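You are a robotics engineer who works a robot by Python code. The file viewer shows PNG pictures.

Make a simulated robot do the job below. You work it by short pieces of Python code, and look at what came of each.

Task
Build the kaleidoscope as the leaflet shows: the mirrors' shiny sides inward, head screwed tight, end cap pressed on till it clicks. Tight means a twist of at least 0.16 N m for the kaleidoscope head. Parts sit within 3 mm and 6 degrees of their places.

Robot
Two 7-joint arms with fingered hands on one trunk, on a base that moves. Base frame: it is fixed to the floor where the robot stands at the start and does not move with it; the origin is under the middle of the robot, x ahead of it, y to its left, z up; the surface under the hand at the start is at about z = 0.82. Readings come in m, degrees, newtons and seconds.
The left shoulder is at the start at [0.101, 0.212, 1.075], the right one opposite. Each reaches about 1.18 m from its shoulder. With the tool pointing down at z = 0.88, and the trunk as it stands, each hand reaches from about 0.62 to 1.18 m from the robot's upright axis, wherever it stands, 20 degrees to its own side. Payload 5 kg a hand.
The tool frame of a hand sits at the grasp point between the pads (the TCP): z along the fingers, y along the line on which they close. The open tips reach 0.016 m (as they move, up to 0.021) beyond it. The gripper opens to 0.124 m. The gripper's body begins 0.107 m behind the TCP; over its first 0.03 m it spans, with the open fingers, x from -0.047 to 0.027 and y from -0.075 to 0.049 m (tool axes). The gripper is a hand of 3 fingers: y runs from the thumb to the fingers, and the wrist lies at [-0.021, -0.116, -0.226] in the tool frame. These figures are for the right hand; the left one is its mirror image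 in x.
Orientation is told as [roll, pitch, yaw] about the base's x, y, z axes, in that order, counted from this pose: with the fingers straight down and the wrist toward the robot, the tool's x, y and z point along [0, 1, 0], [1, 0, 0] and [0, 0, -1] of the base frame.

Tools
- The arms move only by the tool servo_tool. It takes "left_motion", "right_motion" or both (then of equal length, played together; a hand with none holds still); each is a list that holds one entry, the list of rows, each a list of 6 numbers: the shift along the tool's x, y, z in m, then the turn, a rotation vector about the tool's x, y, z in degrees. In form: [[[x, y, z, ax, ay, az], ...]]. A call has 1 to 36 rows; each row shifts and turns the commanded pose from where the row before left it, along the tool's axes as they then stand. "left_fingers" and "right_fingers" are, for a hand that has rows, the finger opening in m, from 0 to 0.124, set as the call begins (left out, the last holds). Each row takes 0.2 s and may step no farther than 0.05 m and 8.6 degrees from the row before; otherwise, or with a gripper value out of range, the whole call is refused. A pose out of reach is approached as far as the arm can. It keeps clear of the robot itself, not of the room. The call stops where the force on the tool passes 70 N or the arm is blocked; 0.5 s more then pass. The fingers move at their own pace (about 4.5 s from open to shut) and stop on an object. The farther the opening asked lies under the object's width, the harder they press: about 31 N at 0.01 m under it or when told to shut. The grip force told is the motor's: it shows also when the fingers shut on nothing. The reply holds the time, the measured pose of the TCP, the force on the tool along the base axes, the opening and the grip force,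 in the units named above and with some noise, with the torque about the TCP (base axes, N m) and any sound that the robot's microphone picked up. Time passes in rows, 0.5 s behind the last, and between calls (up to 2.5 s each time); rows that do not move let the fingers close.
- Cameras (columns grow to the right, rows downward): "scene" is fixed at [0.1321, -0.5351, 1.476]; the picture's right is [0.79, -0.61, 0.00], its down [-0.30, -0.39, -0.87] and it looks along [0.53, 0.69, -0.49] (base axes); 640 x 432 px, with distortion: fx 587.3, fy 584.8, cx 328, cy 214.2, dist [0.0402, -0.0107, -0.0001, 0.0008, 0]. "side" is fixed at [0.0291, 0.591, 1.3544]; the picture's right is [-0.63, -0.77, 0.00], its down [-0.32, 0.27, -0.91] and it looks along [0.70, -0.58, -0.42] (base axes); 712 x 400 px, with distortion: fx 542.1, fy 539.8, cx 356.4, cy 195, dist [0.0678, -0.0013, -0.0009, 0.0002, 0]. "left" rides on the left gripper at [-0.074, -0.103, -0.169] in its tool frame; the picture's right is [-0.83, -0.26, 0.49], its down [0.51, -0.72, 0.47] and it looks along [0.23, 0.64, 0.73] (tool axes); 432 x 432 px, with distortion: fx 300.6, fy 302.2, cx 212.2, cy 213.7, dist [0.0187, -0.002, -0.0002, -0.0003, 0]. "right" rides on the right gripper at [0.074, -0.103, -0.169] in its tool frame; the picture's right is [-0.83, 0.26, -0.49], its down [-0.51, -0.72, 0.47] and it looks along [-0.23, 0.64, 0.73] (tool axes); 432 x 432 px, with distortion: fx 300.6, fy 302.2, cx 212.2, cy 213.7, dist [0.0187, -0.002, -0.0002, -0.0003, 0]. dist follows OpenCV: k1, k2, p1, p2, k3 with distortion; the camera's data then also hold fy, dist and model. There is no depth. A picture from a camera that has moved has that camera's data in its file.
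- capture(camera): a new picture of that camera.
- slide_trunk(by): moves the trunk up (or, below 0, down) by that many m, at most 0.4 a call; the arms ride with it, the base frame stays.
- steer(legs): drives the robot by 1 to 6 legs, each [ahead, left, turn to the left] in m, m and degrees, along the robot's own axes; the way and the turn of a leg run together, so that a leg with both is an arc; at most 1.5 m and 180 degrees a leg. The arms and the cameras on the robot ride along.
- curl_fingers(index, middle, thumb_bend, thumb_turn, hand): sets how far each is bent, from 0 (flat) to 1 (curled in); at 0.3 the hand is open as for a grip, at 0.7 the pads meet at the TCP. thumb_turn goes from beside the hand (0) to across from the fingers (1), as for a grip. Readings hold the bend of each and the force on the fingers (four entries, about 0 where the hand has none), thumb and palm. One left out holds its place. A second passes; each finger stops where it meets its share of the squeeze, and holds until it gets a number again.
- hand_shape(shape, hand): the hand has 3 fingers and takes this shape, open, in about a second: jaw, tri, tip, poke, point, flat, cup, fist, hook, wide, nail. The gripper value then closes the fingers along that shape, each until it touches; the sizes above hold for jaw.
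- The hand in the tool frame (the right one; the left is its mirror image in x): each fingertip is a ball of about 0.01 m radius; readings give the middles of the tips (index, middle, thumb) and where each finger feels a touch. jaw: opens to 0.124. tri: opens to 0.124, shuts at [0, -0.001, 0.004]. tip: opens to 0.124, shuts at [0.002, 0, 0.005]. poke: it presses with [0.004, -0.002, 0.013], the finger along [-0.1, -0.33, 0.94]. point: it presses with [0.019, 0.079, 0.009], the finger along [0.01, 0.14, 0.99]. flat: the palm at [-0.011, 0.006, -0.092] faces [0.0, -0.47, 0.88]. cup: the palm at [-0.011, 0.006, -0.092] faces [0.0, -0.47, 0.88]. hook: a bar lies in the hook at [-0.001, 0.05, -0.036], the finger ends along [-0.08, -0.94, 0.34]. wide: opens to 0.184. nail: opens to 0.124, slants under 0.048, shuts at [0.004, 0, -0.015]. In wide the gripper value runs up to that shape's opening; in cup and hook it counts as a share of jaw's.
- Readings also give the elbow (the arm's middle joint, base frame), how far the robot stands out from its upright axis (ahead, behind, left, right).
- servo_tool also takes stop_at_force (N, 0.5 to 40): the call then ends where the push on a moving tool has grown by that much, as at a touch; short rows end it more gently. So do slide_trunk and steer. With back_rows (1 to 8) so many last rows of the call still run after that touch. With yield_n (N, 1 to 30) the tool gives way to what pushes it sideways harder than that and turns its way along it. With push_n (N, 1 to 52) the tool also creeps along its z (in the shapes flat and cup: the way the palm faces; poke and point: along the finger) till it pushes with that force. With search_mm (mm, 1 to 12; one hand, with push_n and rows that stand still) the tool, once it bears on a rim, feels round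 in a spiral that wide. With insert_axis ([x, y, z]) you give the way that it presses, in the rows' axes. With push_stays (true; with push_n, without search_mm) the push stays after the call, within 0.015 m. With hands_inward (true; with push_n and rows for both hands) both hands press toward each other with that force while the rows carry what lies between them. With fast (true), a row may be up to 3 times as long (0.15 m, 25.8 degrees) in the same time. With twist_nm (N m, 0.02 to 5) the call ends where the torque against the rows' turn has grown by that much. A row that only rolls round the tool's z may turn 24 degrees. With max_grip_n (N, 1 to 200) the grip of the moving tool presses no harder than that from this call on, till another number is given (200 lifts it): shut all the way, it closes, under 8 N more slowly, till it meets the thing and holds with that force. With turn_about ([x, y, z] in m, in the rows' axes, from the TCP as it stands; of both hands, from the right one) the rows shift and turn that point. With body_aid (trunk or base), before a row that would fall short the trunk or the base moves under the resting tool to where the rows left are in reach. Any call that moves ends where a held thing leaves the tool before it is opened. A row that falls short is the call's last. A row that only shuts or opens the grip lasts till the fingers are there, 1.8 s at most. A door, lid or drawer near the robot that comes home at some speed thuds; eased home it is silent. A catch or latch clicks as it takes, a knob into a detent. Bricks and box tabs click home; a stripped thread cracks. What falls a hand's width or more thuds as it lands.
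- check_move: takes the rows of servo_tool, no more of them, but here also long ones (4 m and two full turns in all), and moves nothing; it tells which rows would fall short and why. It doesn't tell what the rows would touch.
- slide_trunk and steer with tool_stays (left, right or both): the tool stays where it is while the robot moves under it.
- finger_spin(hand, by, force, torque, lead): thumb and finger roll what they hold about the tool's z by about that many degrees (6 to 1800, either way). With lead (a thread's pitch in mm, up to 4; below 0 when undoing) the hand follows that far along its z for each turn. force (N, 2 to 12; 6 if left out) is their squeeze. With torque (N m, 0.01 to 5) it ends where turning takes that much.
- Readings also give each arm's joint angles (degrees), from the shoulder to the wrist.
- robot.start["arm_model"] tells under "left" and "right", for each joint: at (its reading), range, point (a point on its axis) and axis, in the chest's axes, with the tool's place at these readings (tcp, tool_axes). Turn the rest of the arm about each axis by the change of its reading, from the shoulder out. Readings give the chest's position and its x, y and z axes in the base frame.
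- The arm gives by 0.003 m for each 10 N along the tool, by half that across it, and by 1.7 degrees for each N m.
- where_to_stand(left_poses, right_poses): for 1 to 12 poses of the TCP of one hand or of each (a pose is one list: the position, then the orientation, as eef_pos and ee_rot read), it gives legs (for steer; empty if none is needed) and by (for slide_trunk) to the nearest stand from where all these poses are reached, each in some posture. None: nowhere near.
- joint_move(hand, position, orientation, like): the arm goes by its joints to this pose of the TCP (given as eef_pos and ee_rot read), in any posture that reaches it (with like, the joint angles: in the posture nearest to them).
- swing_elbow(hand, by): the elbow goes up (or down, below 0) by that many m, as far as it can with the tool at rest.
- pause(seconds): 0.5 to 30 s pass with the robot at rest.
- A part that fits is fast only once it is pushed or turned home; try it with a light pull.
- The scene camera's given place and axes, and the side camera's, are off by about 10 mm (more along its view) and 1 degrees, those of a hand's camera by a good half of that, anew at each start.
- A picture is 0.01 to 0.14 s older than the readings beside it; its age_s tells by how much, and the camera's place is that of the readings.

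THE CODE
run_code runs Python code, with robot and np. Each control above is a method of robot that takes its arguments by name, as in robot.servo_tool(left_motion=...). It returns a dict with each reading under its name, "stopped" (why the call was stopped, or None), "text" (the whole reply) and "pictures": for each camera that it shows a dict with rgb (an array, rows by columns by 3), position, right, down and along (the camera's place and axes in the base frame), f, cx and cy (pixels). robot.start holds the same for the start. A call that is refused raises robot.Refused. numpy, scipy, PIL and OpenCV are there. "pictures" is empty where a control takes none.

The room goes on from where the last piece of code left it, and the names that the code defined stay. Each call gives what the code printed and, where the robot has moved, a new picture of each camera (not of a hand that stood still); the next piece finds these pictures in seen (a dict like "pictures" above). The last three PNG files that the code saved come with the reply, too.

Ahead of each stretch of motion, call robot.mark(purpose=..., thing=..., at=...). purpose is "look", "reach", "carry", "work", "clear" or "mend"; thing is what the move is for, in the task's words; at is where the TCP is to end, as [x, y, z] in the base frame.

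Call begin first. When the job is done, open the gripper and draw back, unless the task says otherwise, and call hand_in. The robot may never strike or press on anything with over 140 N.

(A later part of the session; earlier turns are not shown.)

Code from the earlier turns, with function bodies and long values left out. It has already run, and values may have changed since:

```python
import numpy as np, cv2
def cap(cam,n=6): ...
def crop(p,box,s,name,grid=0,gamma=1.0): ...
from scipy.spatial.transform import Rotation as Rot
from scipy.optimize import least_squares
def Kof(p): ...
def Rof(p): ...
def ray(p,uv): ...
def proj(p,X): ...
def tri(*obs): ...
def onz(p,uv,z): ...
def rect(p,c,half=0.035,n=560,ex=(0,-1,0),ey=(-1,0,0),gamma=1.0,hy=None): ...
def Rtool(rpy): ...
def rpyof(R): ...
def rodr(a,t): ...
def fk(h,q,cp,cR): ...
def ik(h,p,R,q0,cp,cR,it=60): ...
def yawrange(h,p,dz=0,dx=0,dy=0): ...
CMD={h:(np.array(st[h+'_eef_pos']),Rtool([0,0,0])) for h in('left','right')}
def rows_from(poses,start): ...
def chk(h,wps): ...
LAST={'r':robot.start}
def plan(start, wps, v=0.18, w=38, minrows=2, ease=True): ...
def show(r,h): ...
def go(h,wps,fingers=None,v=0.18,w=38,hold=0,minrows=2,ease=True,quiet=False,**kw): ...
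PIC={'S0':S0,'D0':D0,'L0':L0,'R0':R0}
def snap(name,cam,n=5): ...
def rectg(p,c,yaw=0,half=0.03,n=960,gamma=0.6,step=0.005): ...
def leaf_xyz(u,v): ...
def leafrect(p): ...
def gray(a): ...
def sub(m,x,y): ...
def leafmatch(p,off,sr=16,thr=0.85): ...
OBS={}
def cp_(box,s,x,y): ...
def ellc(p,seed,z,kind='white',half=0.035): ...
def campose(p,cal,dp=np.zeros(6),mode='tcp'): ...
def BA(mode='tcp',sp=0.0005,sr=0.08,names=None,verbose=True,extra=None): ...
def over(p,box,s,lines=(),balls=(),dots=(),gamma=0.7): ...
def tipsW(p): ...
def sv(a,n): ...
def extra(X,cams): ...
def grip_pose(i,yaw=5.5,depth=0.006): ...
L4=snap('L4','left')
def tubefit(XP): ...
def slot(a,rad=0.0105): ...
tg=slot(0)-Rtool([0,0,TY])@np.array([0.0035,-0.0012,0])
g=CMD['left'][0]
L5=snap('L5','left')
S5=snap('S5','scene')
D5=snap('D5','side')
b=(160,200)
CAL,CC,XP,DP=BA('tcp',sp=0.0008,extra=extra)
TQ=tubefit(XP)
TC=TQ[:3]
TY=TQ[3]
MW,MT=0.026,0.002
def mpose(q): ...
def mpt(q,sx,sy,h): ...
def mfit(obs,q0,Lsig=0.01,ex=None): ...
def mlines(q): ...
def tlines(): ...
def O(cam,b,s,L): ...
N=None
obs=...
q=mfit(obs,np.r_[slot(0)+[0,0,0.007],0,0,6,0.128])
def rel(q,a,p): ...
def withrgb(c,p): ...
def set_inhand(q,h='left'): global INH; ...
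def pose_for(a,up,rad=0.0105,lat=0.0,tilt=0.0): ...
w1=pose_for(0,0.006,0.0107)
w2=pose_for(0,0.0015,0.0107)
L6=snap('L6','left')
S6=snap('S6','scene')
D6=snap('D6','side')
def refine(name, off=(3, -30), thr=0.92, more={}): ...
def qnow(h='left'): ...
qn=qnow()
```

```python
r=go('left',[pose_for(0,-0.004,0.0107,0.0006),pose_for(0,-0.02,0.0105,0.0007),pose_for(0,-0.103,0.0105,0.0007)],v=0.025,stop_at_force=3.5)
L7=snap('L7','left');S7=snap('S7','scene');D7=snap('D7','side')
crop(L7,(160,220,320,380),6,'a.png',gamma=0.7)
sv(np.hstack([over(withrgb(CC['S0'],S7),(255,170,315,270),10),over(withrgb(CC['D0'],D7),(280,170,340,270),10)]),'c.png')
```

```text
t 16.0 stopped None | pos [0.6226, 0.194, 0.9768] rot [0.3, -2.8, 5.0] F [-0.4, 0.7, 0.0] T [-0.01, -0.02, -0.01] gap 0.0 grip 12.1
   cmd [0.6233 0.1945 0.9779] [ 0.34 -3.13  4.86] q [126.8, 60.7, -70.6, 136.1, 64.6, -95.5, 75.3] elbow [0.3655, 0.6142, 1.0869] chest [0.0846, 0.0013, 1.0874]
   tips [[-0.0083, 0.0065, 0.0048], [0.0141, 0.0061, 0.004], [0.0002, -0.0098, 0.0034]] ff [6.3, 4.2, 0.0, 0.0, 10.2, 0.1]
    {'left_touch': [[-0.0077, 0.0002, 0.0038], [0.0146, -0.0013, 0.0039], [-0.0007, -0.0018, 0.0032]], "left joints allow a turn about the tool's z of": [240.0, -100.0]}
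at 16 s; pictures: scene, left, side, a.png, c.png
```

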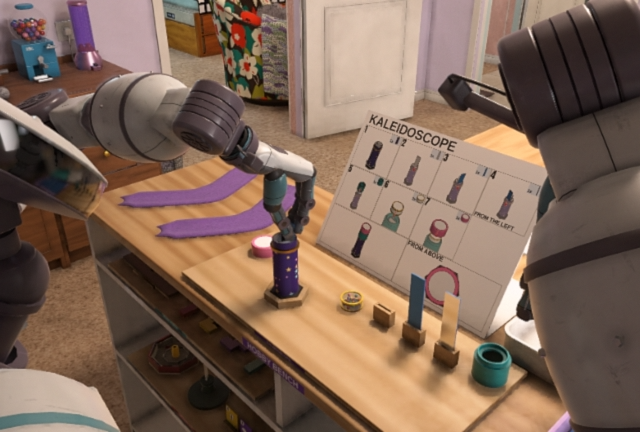

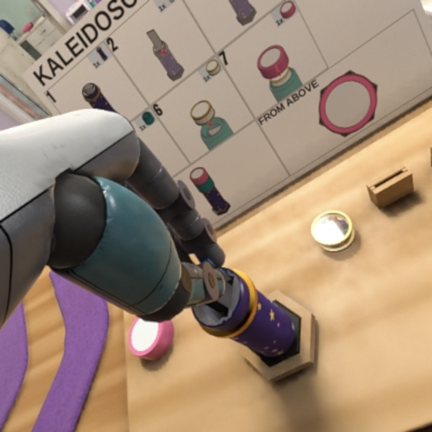

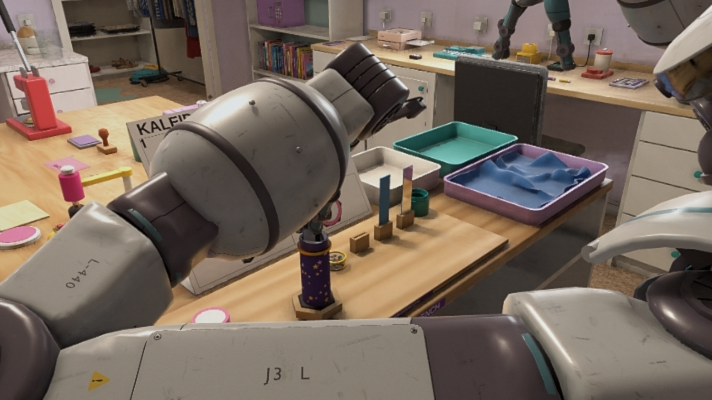

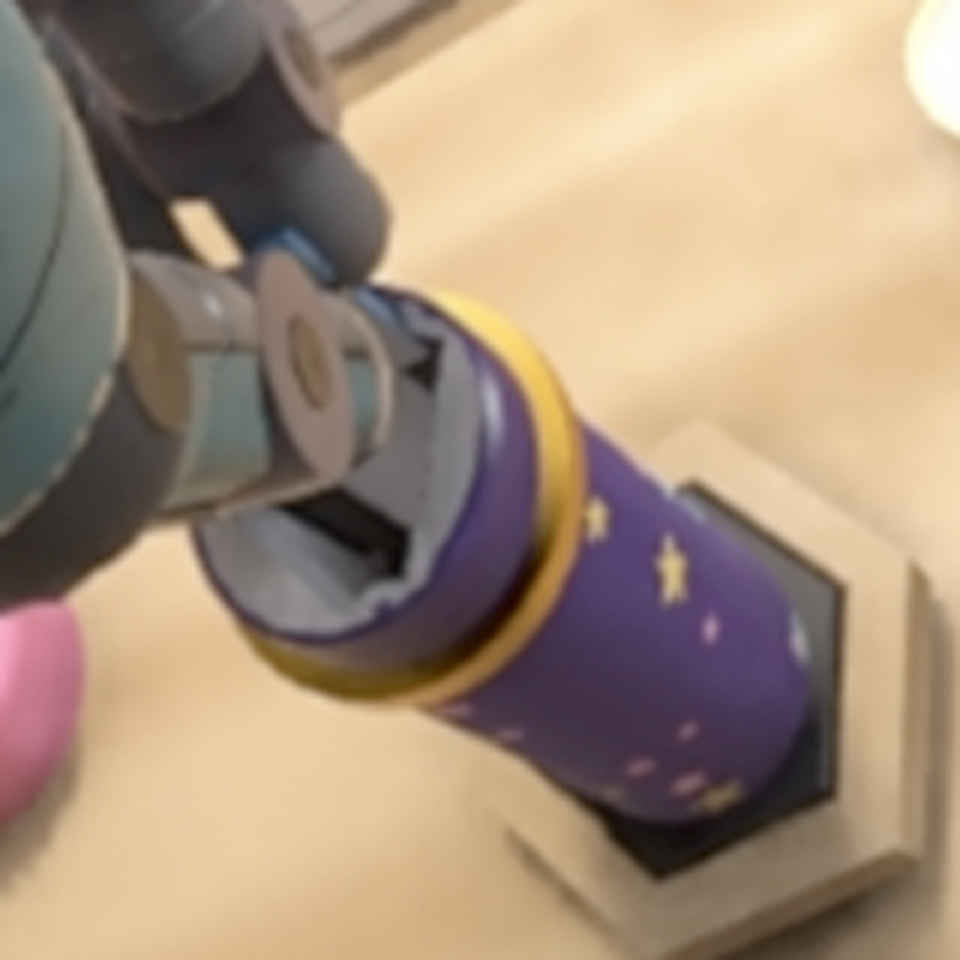

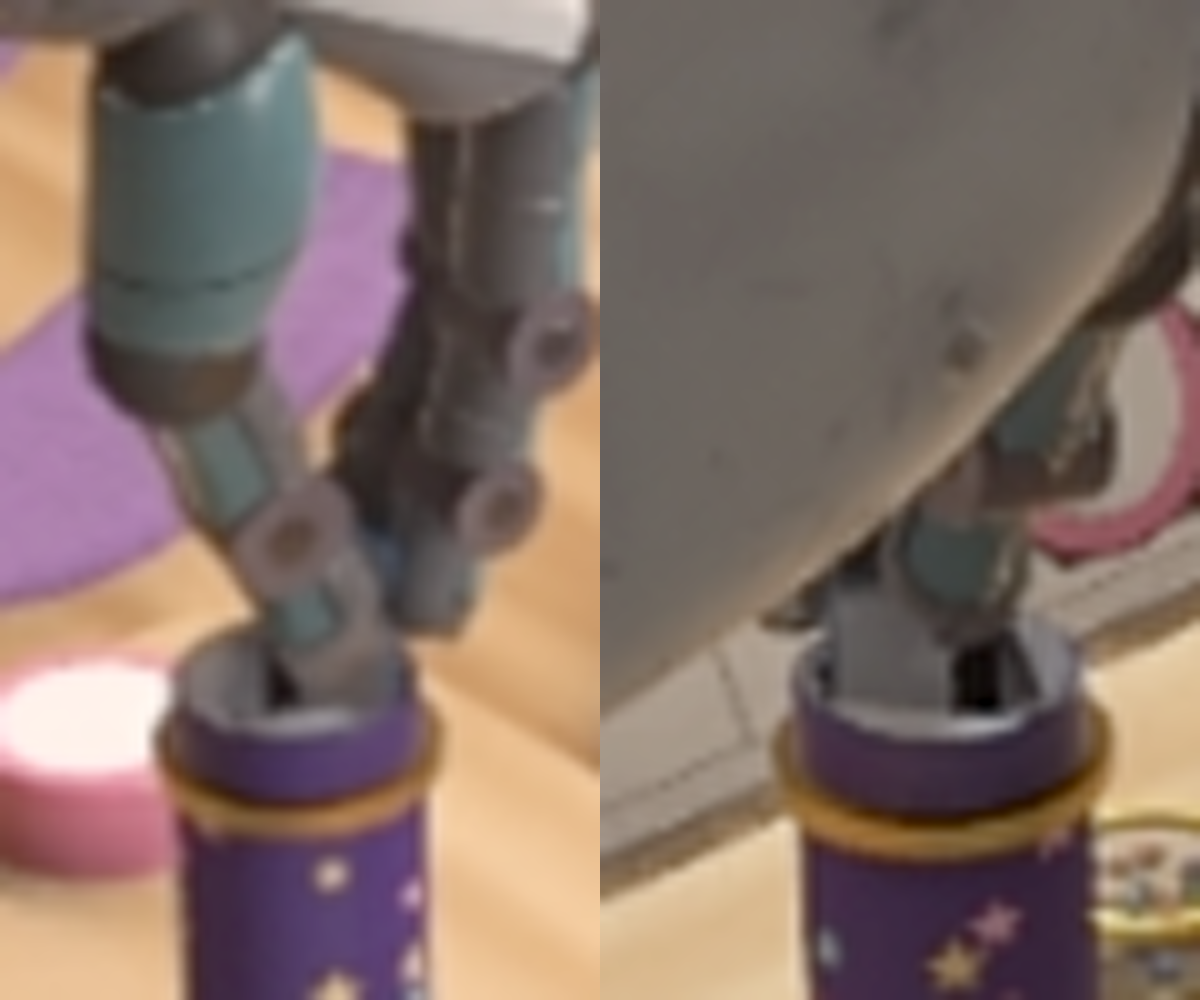

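```python
def fingers(h,w,n=1,**kw):
    r=robot.servo_tool(**{h+'_motion':[[[0.]*6]*n],h+'_fingers':w},**kw);LAST['r']=r;show(r,h);return r
robot.mark(purpose='clear',thing='first mirror',at=[0.623,0.194,1.0])
r=fingers('left',0.02)
L8=snap('L8','left');S8=snap('S8','scene');D8=snap('D8','side')
crop(L8,(160,220,320,380),6,'a.png',gamma=0.7)
sv(np.hstack([over(withrgb(CC['S0'],S8),(255,170,315,270),10),over(withrgb(CC['D0'],D8),(280,170,340,270),10)]),'c.png')
```

```text
t 17.4 stopped None | pos [0.6226, 0.1939, 0.9767] rot [0.3, -2.8, 5.0] F [0.7, 1.0, 0.0] T [0.03, 0.02, 0.0] gap 0.0199 grip 0.1
   cmd [0.6233 0.1945 0.9779] [ 0.34 -3.13  4.86] q [126.7, 60.7, -70.6, 136.1, 64.6, -95.6, 75.3] elbow [0.366, 0.6109, 1.0865] chest [0.0846, 0.0013, 1.0874]
   tips [[-0.0083, 0.0197, 0.0057], [0.0149, 0.0193, 0.0057], [-0.0001, -0.0208, 0.0029]] ff [0.0, 0.0, 0.0, 0.0, 0.1, 0.0]
    {'left_mean force': [0.14, 0.09, 0.08], 'right_mean force': [-0.39, 0.03, -0.1], "left joints allow a turn about the tool's z of": [240.0, -100.0]}
at 17 s; pictures: scene, left, side, a.png, c.png
```

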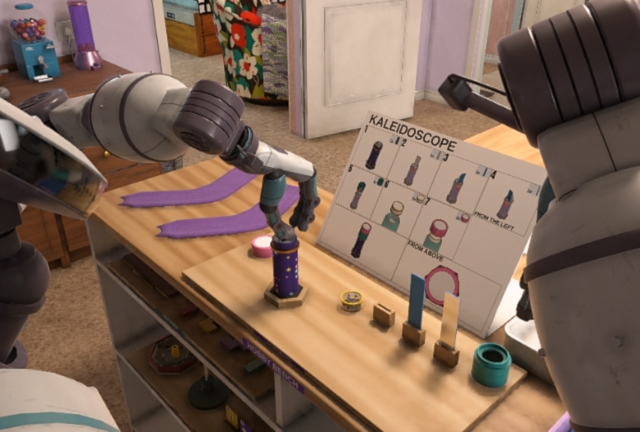

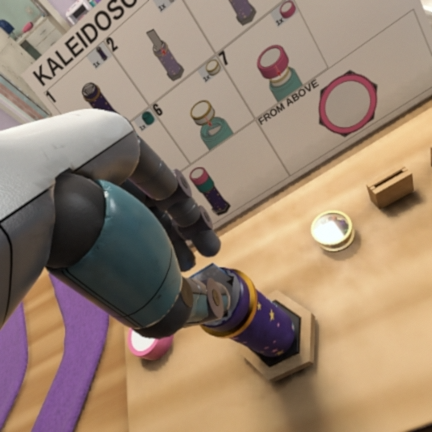

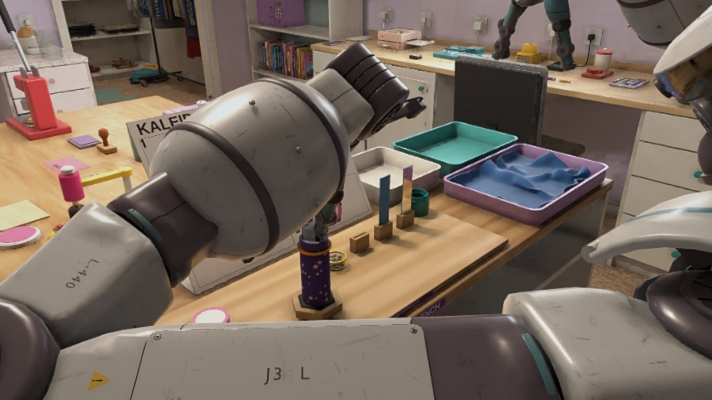

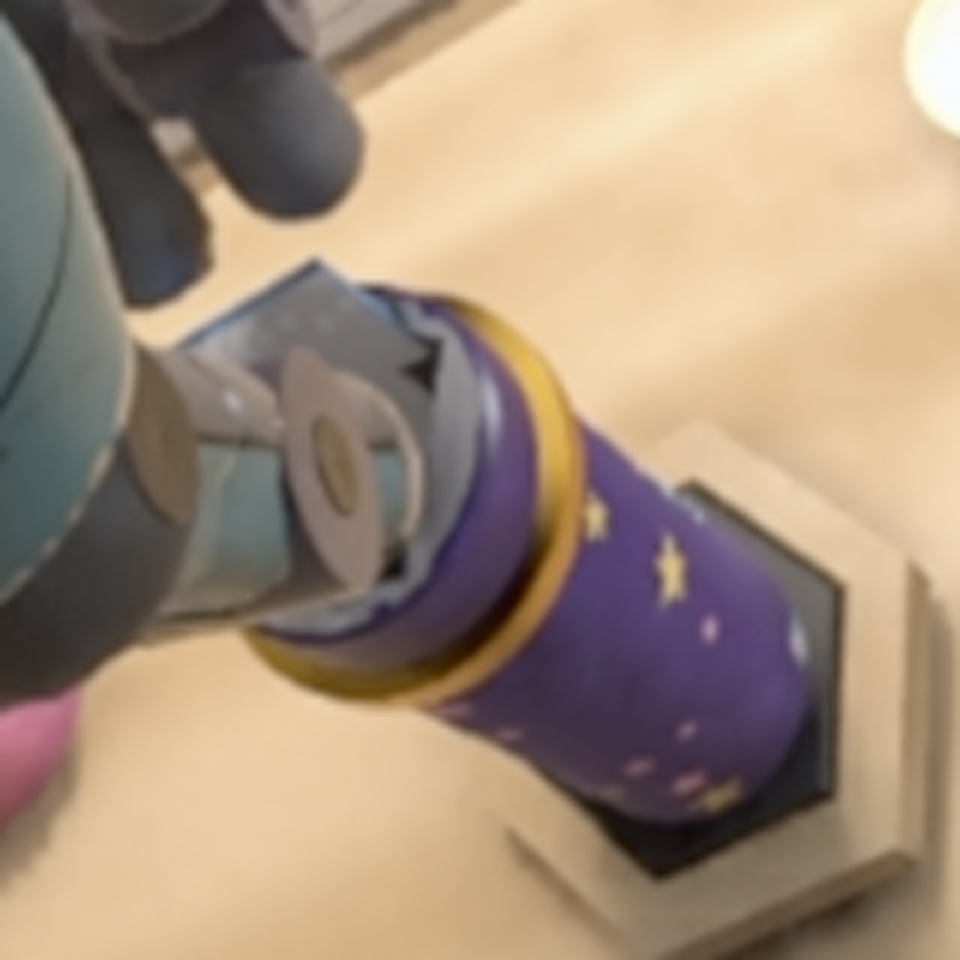

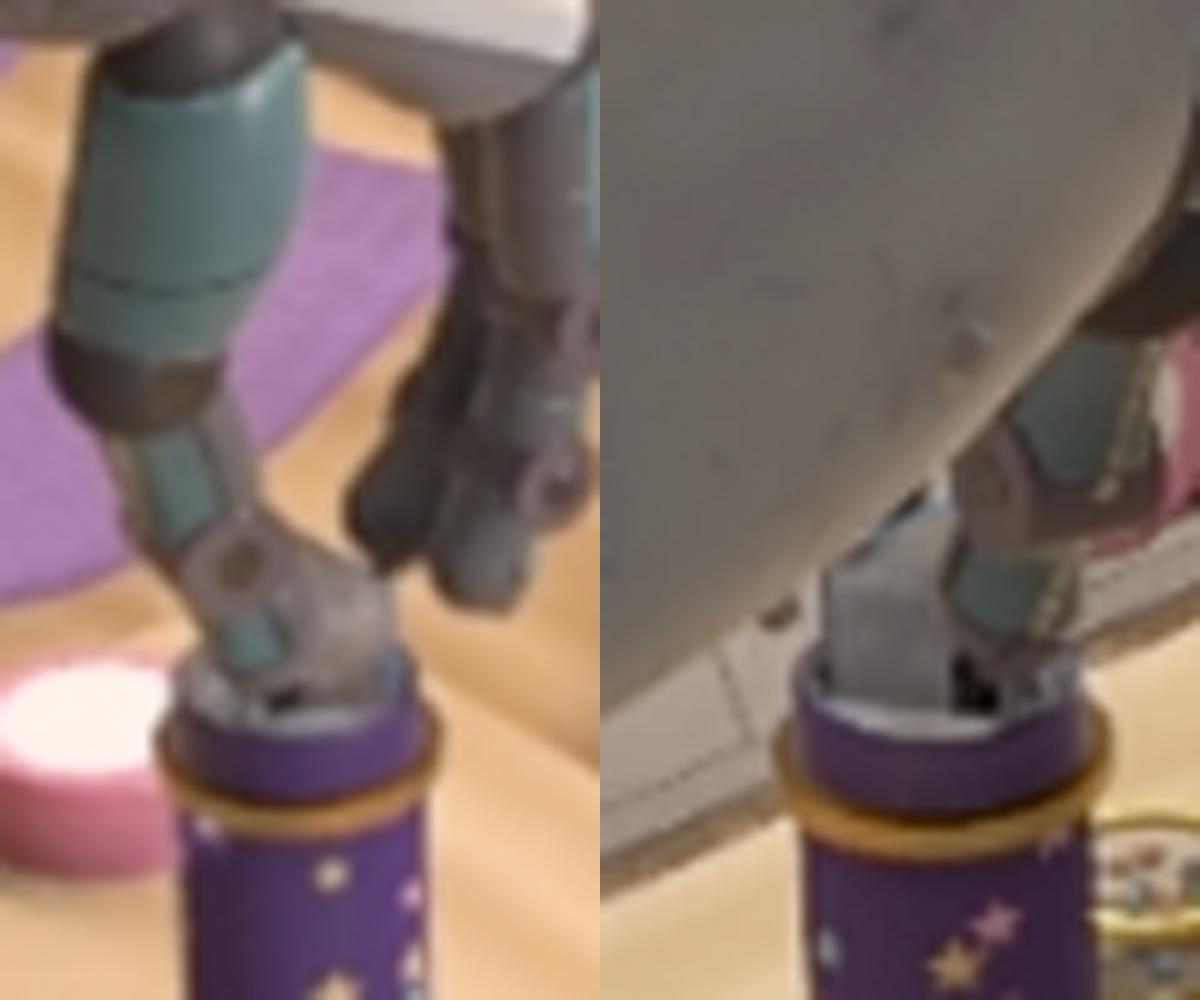

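```python
def onplane(p,uv,a,rad):
    o,d=ray(p,uv);t=np.radians(TY+a);n=np.array([np.cos(t),np.sin(t),0]);return o+d*((slot(a,rad)-o)@n)/(d@n)
print('floor',[onplane(CC['L1'],cp_((272,272),7,720,657),0,x)[2] for x in(0.011,0.0116,0.012)])
refine('L8');print('top',tri((CC['L8'],cp_((160,220),6,317,262)),(CC['S0'],cp_((255,170),10,390,578))),onplane(CC['L8'],cp_((160,220),6,317,262),0,0.0105))
g=grip_pose(3,depth=0.005);print(g)
p=CMD['left'][0]
robot.mark(purpose='reach',thing='second mirror',at=list(map(float,g)))
r=go('left',[(p+[0,0,0.028],[0,-1.5,5]),([0.69,0.0,1.015],[0,0,5.5]),(g+[0,0,0.028],[0,0,5.5])],fingers=0.026,v=0.17)
L9=snap('L9','left');S9=snap('S9','scene');D9=snap('D9','side')
crop(L9,(160,200,330,350),7,'a.png',10,gamma=0.7)
sv(np.hstack([over(withrgb(CC['S0'],S9),(255,200,315,270),10),over(withrgb(CC['D0'],D9),(280,200,340,270),10)]),'c.png')
```

```text
floor [np.float64(0.8515938493626671), np.float64(0.846669333455725), np.float64(0.8433863228510976)]
L8 13 dp [0.43 0.11 0.5 ] [ 0.02 -0.02 -0.  ] max res 0.6
top (array([0.6229, 0.1842, 0.9798]), [0.0003, 0.0003]) [0.6236 0.1849 0.9782]
[ 0.7161 -0.0973  0.9582]
t 20.0 stopped None | pos [0.7154, -0.0987, 0.984] rot [0.3, 0.0, 5.3] F [0.4, 0.4, -0.2] T [0.02, -0.03, -0.02] gap 0.0258 grip 0.1
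   cmd [ 0.7161 -0.0973  0.9862] [0.  0.  5.5] q [134.0, 20.6, -81.1, 108.5, 62.7, -99.8, 88.3] elbow [0.5569, 0.3462, 1.1367] chest [0.0846, 0.0011, 1.0877]
   tips [[-0.0083, 0.022, 0.0049], [0.0154, 0.0219, 0.0051], [0.0006, -0.024, 0.0034]] ff [0.0, 0.0, 0.0, 0.0, 0.1, 0.1]
    {"left joints allow a turn about the tool's z of": [240.0, -120.0]}
at 20 s; pictures: scene, left, side, a.png, c.png
```

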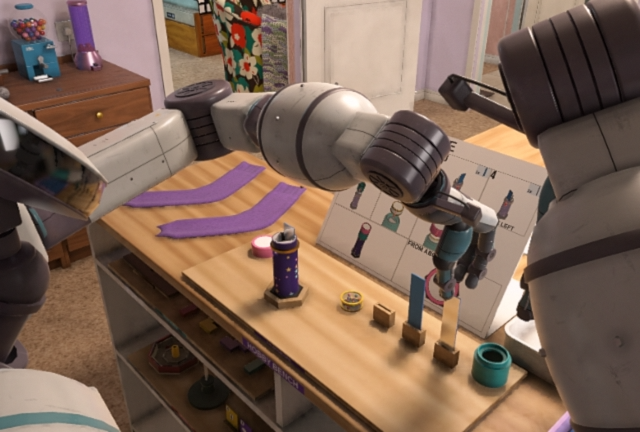

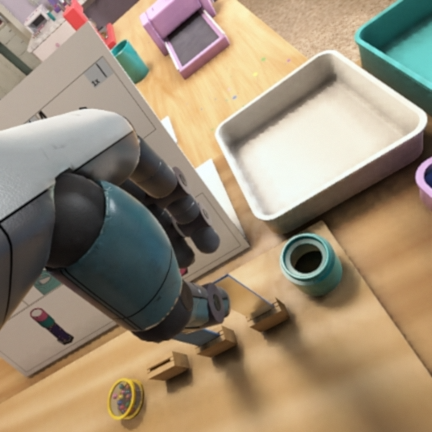

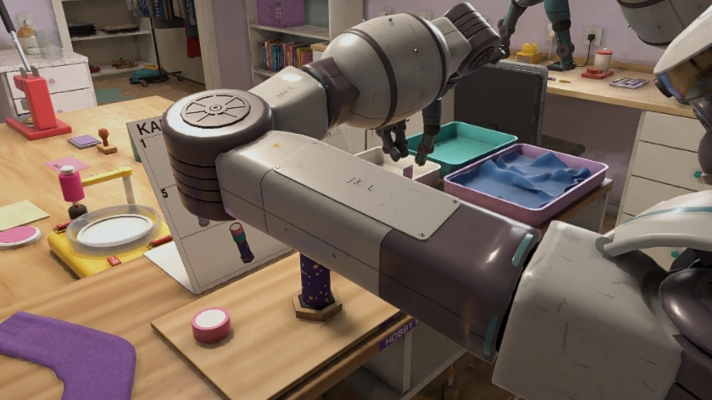

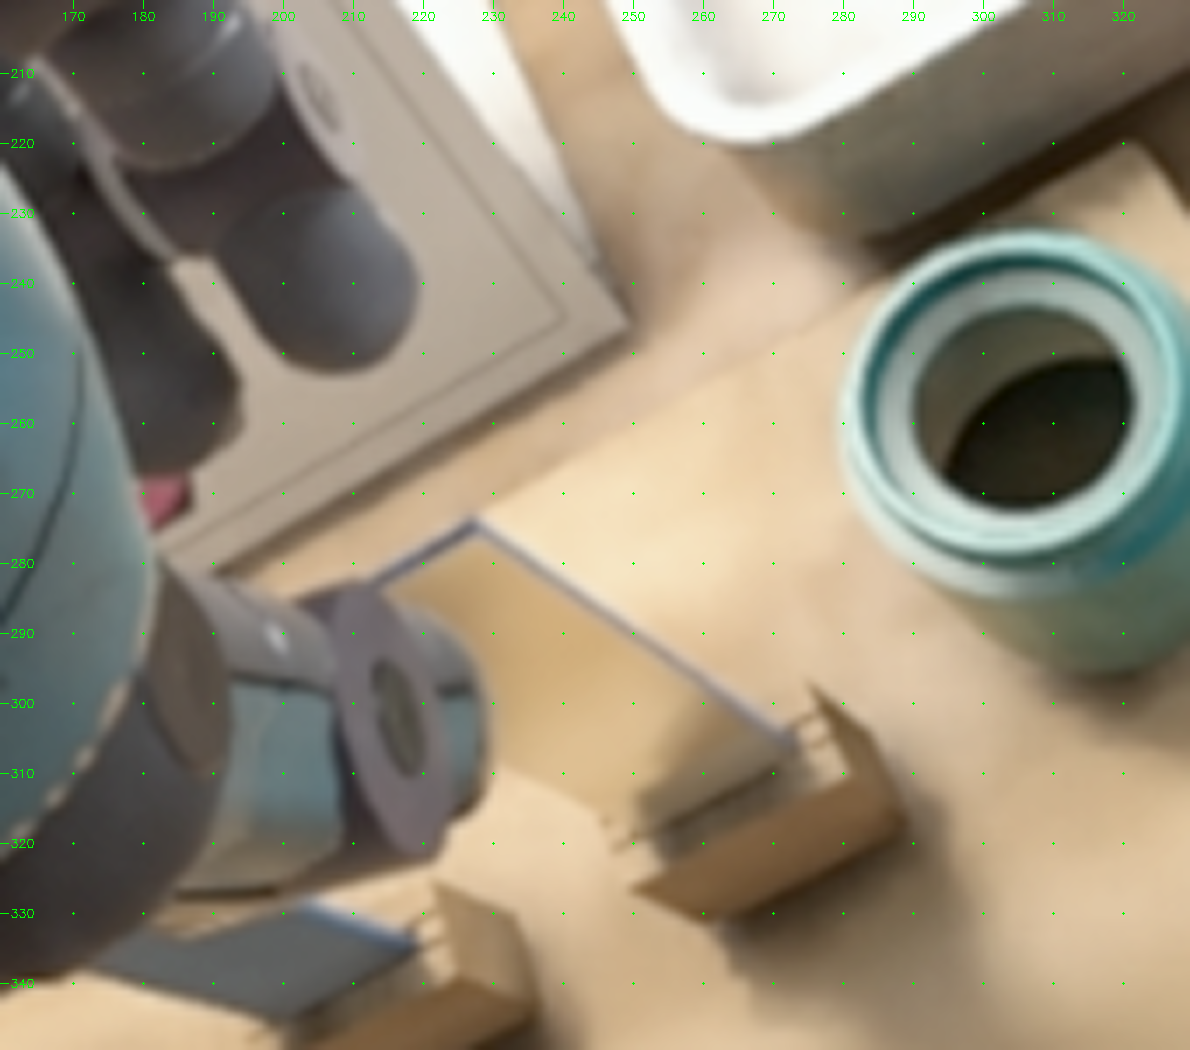

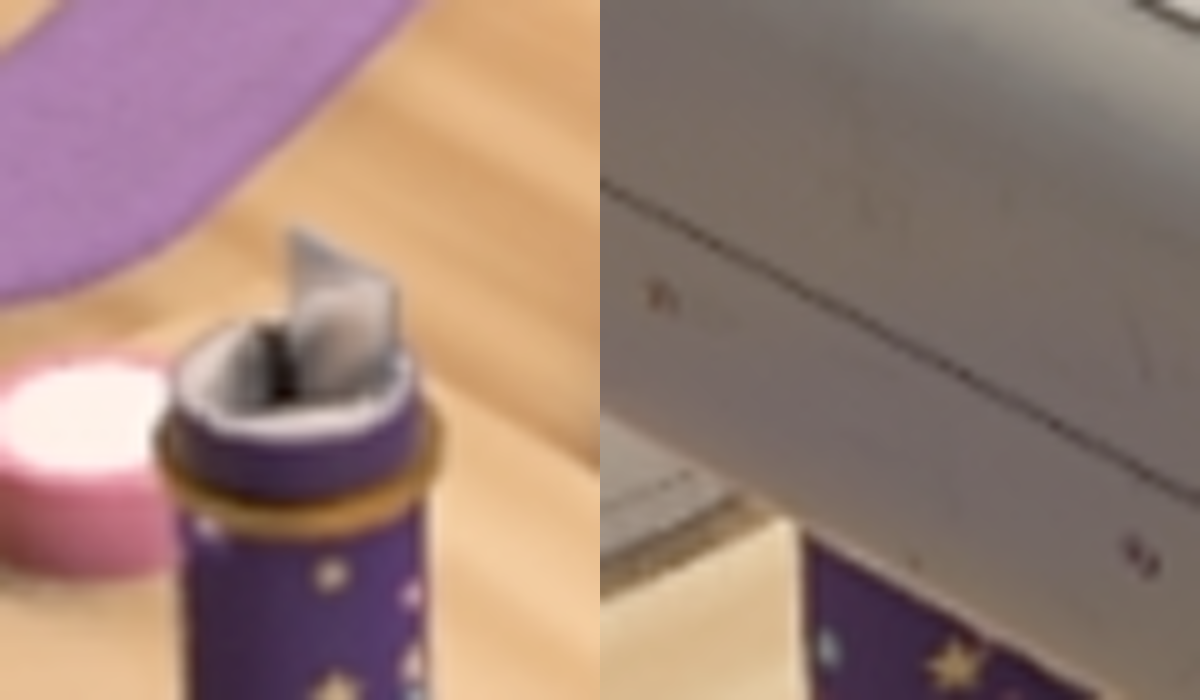

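```python
c9=campose(L9,CAL);uv=cp_((160,200),7,475,523)
X=onz(c9,uv,XP['m3R'][2]);print(X,XP['m3R'],'in tool',Rtool(L9['rot']).T@(X-L9['tcp']))
d=Rtool(L9['rot']).T@(X-L9['tcp'])-np.array([-0.0099,-0.0008,0]);d[2]=0;d=Rtool(L9['rot'])@d;d[2]=0;print('corr',d)
assert np.linalg.norm(d)<0.004
g=g+d
r=go('left',[(g,[0,0,5.5])],v=0.08)
r=fingers('left',0.0,2,max_grip_n=12)
L10=snap('L10','left')
crop(L10,(160,200,330,350),7,'a.png',10,gamma=0.7)
w=pose_for(-120,0.026,0.0107);print(w)
WP=[(g+[0,0,0.045],[0,0,5.5]),([0.685,-0.085,1.085],[0,-0.5,-12]),([0.625,0.09,1.11],[0.2,-2,-75]),w]
poses=plan(CMD['left'],WP,0.15,38);print(len(poses));print(robot.check_move(left_motion=[rows_from(poses,CMD['left'])])['text'])
for p,R in poses: print(p+R@INH[0],rpyof(R)[2].round())
```

```text
[ 0.7152 -0.1082  0.9638] [ 0.7164 -0.1073  0.9638] in tool [-0.0095 -0.0011  0.0201]
corr [-0.0003  0.0004  0.    ]
t 20.9 stopped None | pos [0.7161, -0.098, 0.9573] rot [0.2, -0.1, 5.2] F [1.0, -0.3, 0.0] T [0.0, 0.0, 0.0] gap 0.0258 grip 0.1
   cmd [ 0.7158 -0.097   0.9582] [0.  0.  5.5] q [132.5, 21.0, -82.9, 109.6, 60.8, -98.3, 89.5] elbow [0.5578, 0.3502, 1.1255] chest [0.0847, 0.0013, 1.0877]
   tips [[-0.0083, 0.022, 0.0049], [0.0154, 0.0219, 0.0051], [0.0006, -0.024, 0.0034]] ff [0.1, 0.0, 0.1, 0.1, 0.0, 0.1]
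    {"left joints allow a turn about the tool's z of": [240.0, -120.0]}
t 22.6 stopped None | pos [0.7162, -0.0979, 0.9574] rot [0.2, -0.1, 5.3] F [0.1, -0.1, 0.2] T [-0.03, -0.03, 0.05] gap 0.0 grip 11.5
   cmd [ 0.7158 -0.097   0.9582] [0.  0.  5.5] q [132.5, 21.1, -82.9, 109.6, 60.8, -98.4, 89.5] elbow [0.5578, 0.3502, 1.1255] chest [0.0847, 0.0013, 1.0877]
   tips [[-0.0096, 0.0066, 0.0056], [0.0151, 0.0069, 0.0041], [-0.0002, -0.0111, 0.0033]] ff [8.2, 2.1, 0.0, 0.0, 9.5, 0.0]
    {'left_mean force': [0.16, 0.13, 0.14], 'left_touch': [[-0.0098, -0.0012, 0.006], [0.0149, -0.0022, 0.0039], [0.0005, -0.003, 0.0035]], 'right_mean force': [0.07, -0.18, -0.02], "left joints allow a turn about the tool's z of": [240.0, -120.0]}
(array([0.6035, 0.1881, 1.1069]), array([   0.3437,   -3.128 , -115.1424]))
20
every row is in reach
left fingertips at the last pose, as now bent (base frame): [[0.593, 0.186, 1.102], [0.614, 0.175, 1.103], [0.608, 0.198, 1.103]]
[ 0.7082 -0.0944  0.8488] 6.0
[ 0.7082 -0.0944  0.8723] 6.0
[ 0.7054 -0.0933  0.9029] 4.0
[ 0.6947 -0.0889  0.9363] -2.0
[ 0.6826 -0.0827  0.9601] -10.0
[ 0.6745 -0.0746  0.9674] -16.0
[ 0.6671 -0.0606  0.9726] -23.0
[ 0.6601 -0.0418  0.977 ] -31.0
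[ 0.6536 -0.0195  0.9807] -38.0
[0.6474 0.005  0.9836] -46.0
[0.6417 0.0302 0.9859] -54.0
[0.6363 0.055  0.9874] -61.0
[0.6314 0.0778 0.9882] -69.0
[0.627  0.0976 0.9884] -76.0
[0.6228 0.1157 0.9884] -84.0
[0.6188 0.1333 0.9882] -91.0
[0.615  0.1505 0.9878] -99.0
[0.6114 0.1673 0.987 ] -106.0
[0.6087 0.1805 0.986 ] -112.0
[0.6075 0.187  0.9853] -115.0
at 23 s; pictures: scene, left, side, a.png
```

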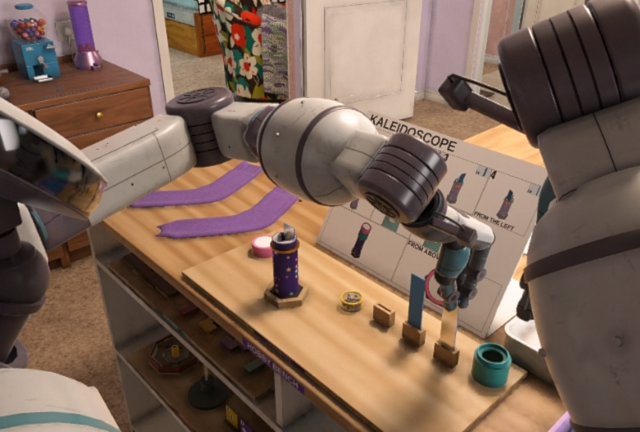

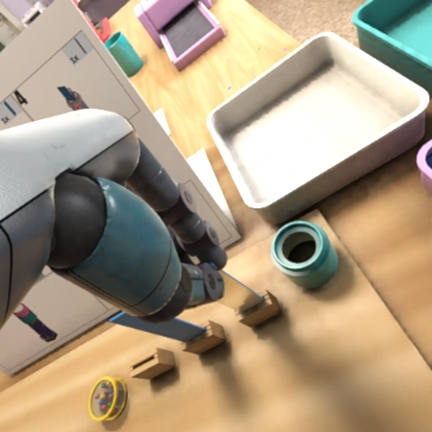

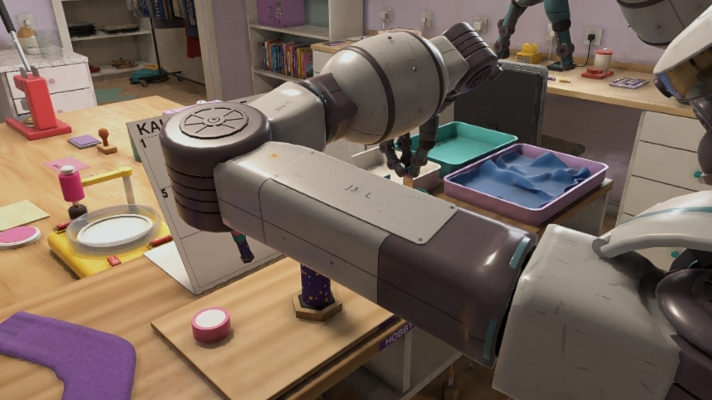

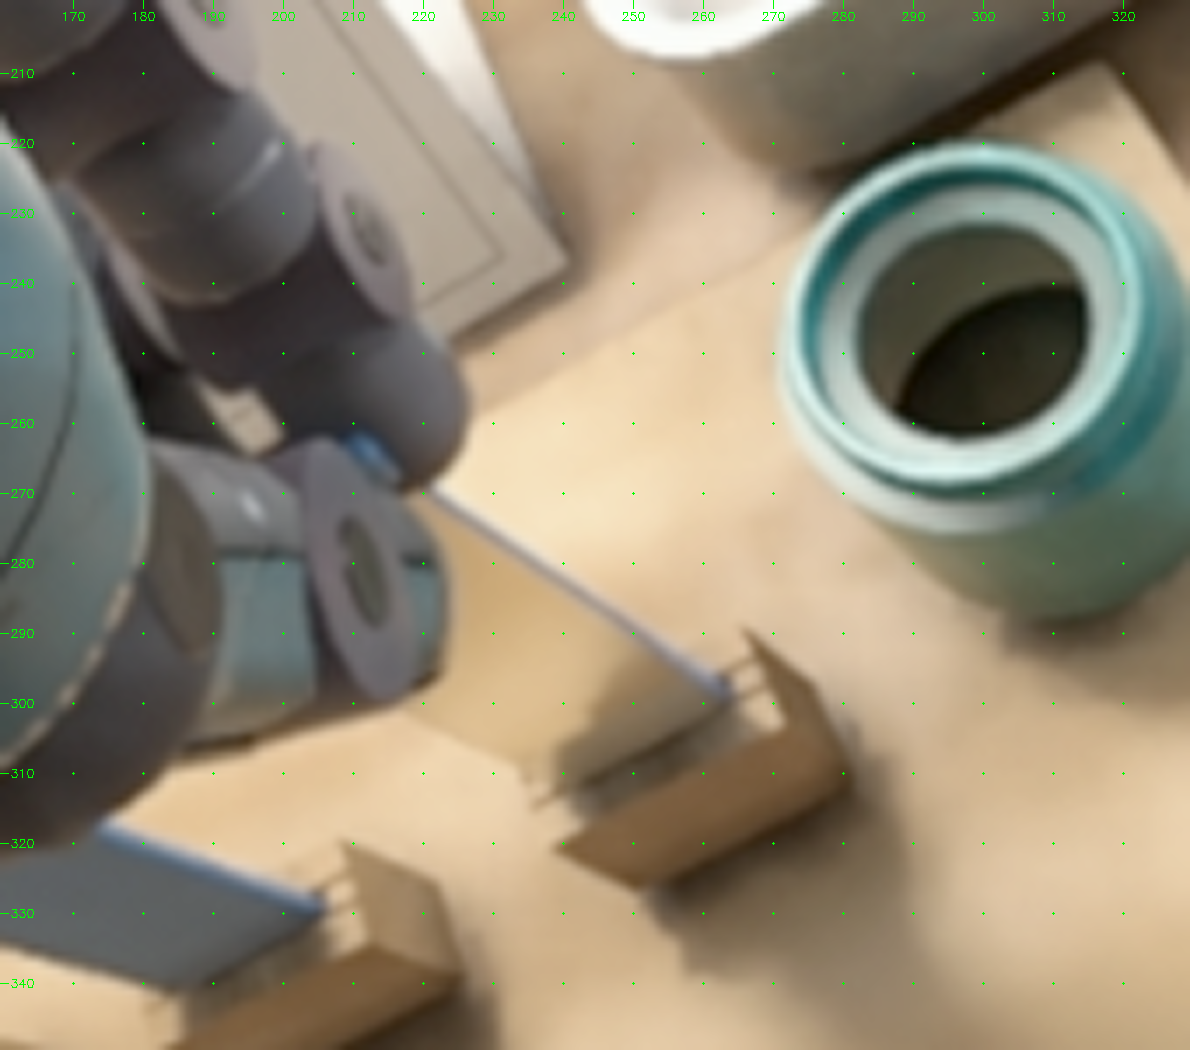

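```python
INH=(INH[0]+np.array([0,-0.0008,0.002]),INH[1])
w=pose_for(-120,0.025,0.0107)
WP=[(g+[0,0,0.045],[0,0,5.5]),([0.688,-0.085,1.09],[0,-0.5,-12]),([0.625,0.09,1.113],[0.2,-2,-75]),w]
robot.mark(purpose='carry',thing='second mirror',at=[float(w[0][0]),float(w[0][1]),0.996])
r=go('left',WP,v=0.15)
L11=snap('L11','left');S11=snap('S11','scene');D11=snap('D11','side')
crop(L11,(190,245,320,375),8,'a.png',10,gamma=0.7)
crop(S11,(255,140,335,250),10,'b.png',10,gamma=0.8)
crop(D11,(270,140,350,250),10,'c.png',10,gamma=0.8)
```

```text
t 27.0 stopped None | pos [0.6029, 0.1883, 1.1068] rot [0.8, -3.4, -115.3] F [-0.7, 0.6, 0.3] T [-0.01, -0.02, 0.04] gap 0.0 grip 12.3
   cmd [0.6032 0.1875 1.108 ] [   0.34   -3.13 -115.14] q [119.8, 49.0, -47.8, 102.7, 129.4, -102.1, -46.8] elbow [0.4374, 0.5548, 1.0564] chest [0.0846, 0.0014, 1.0872]
   tips [[-0.0081, 0.0057, 0.0045], [0.015, 0.0071, 0.0039], [-0.0002, -0.0111, 0.0033]] ff [7.9, 3.2, 0.1, 0.1, 11.1, 0.0]
    {'left_touch': [[-0.0077, -0.0024, 0.0049], [0.0154, -0.0001, 0.004], [-0.0004, -0.0032, 0.005]], "left joints allow a turn about the tool's z of": [80.0, -180.0]}
at 27 s; pictures: scene, left, side, a.png, b.png, c.png
```

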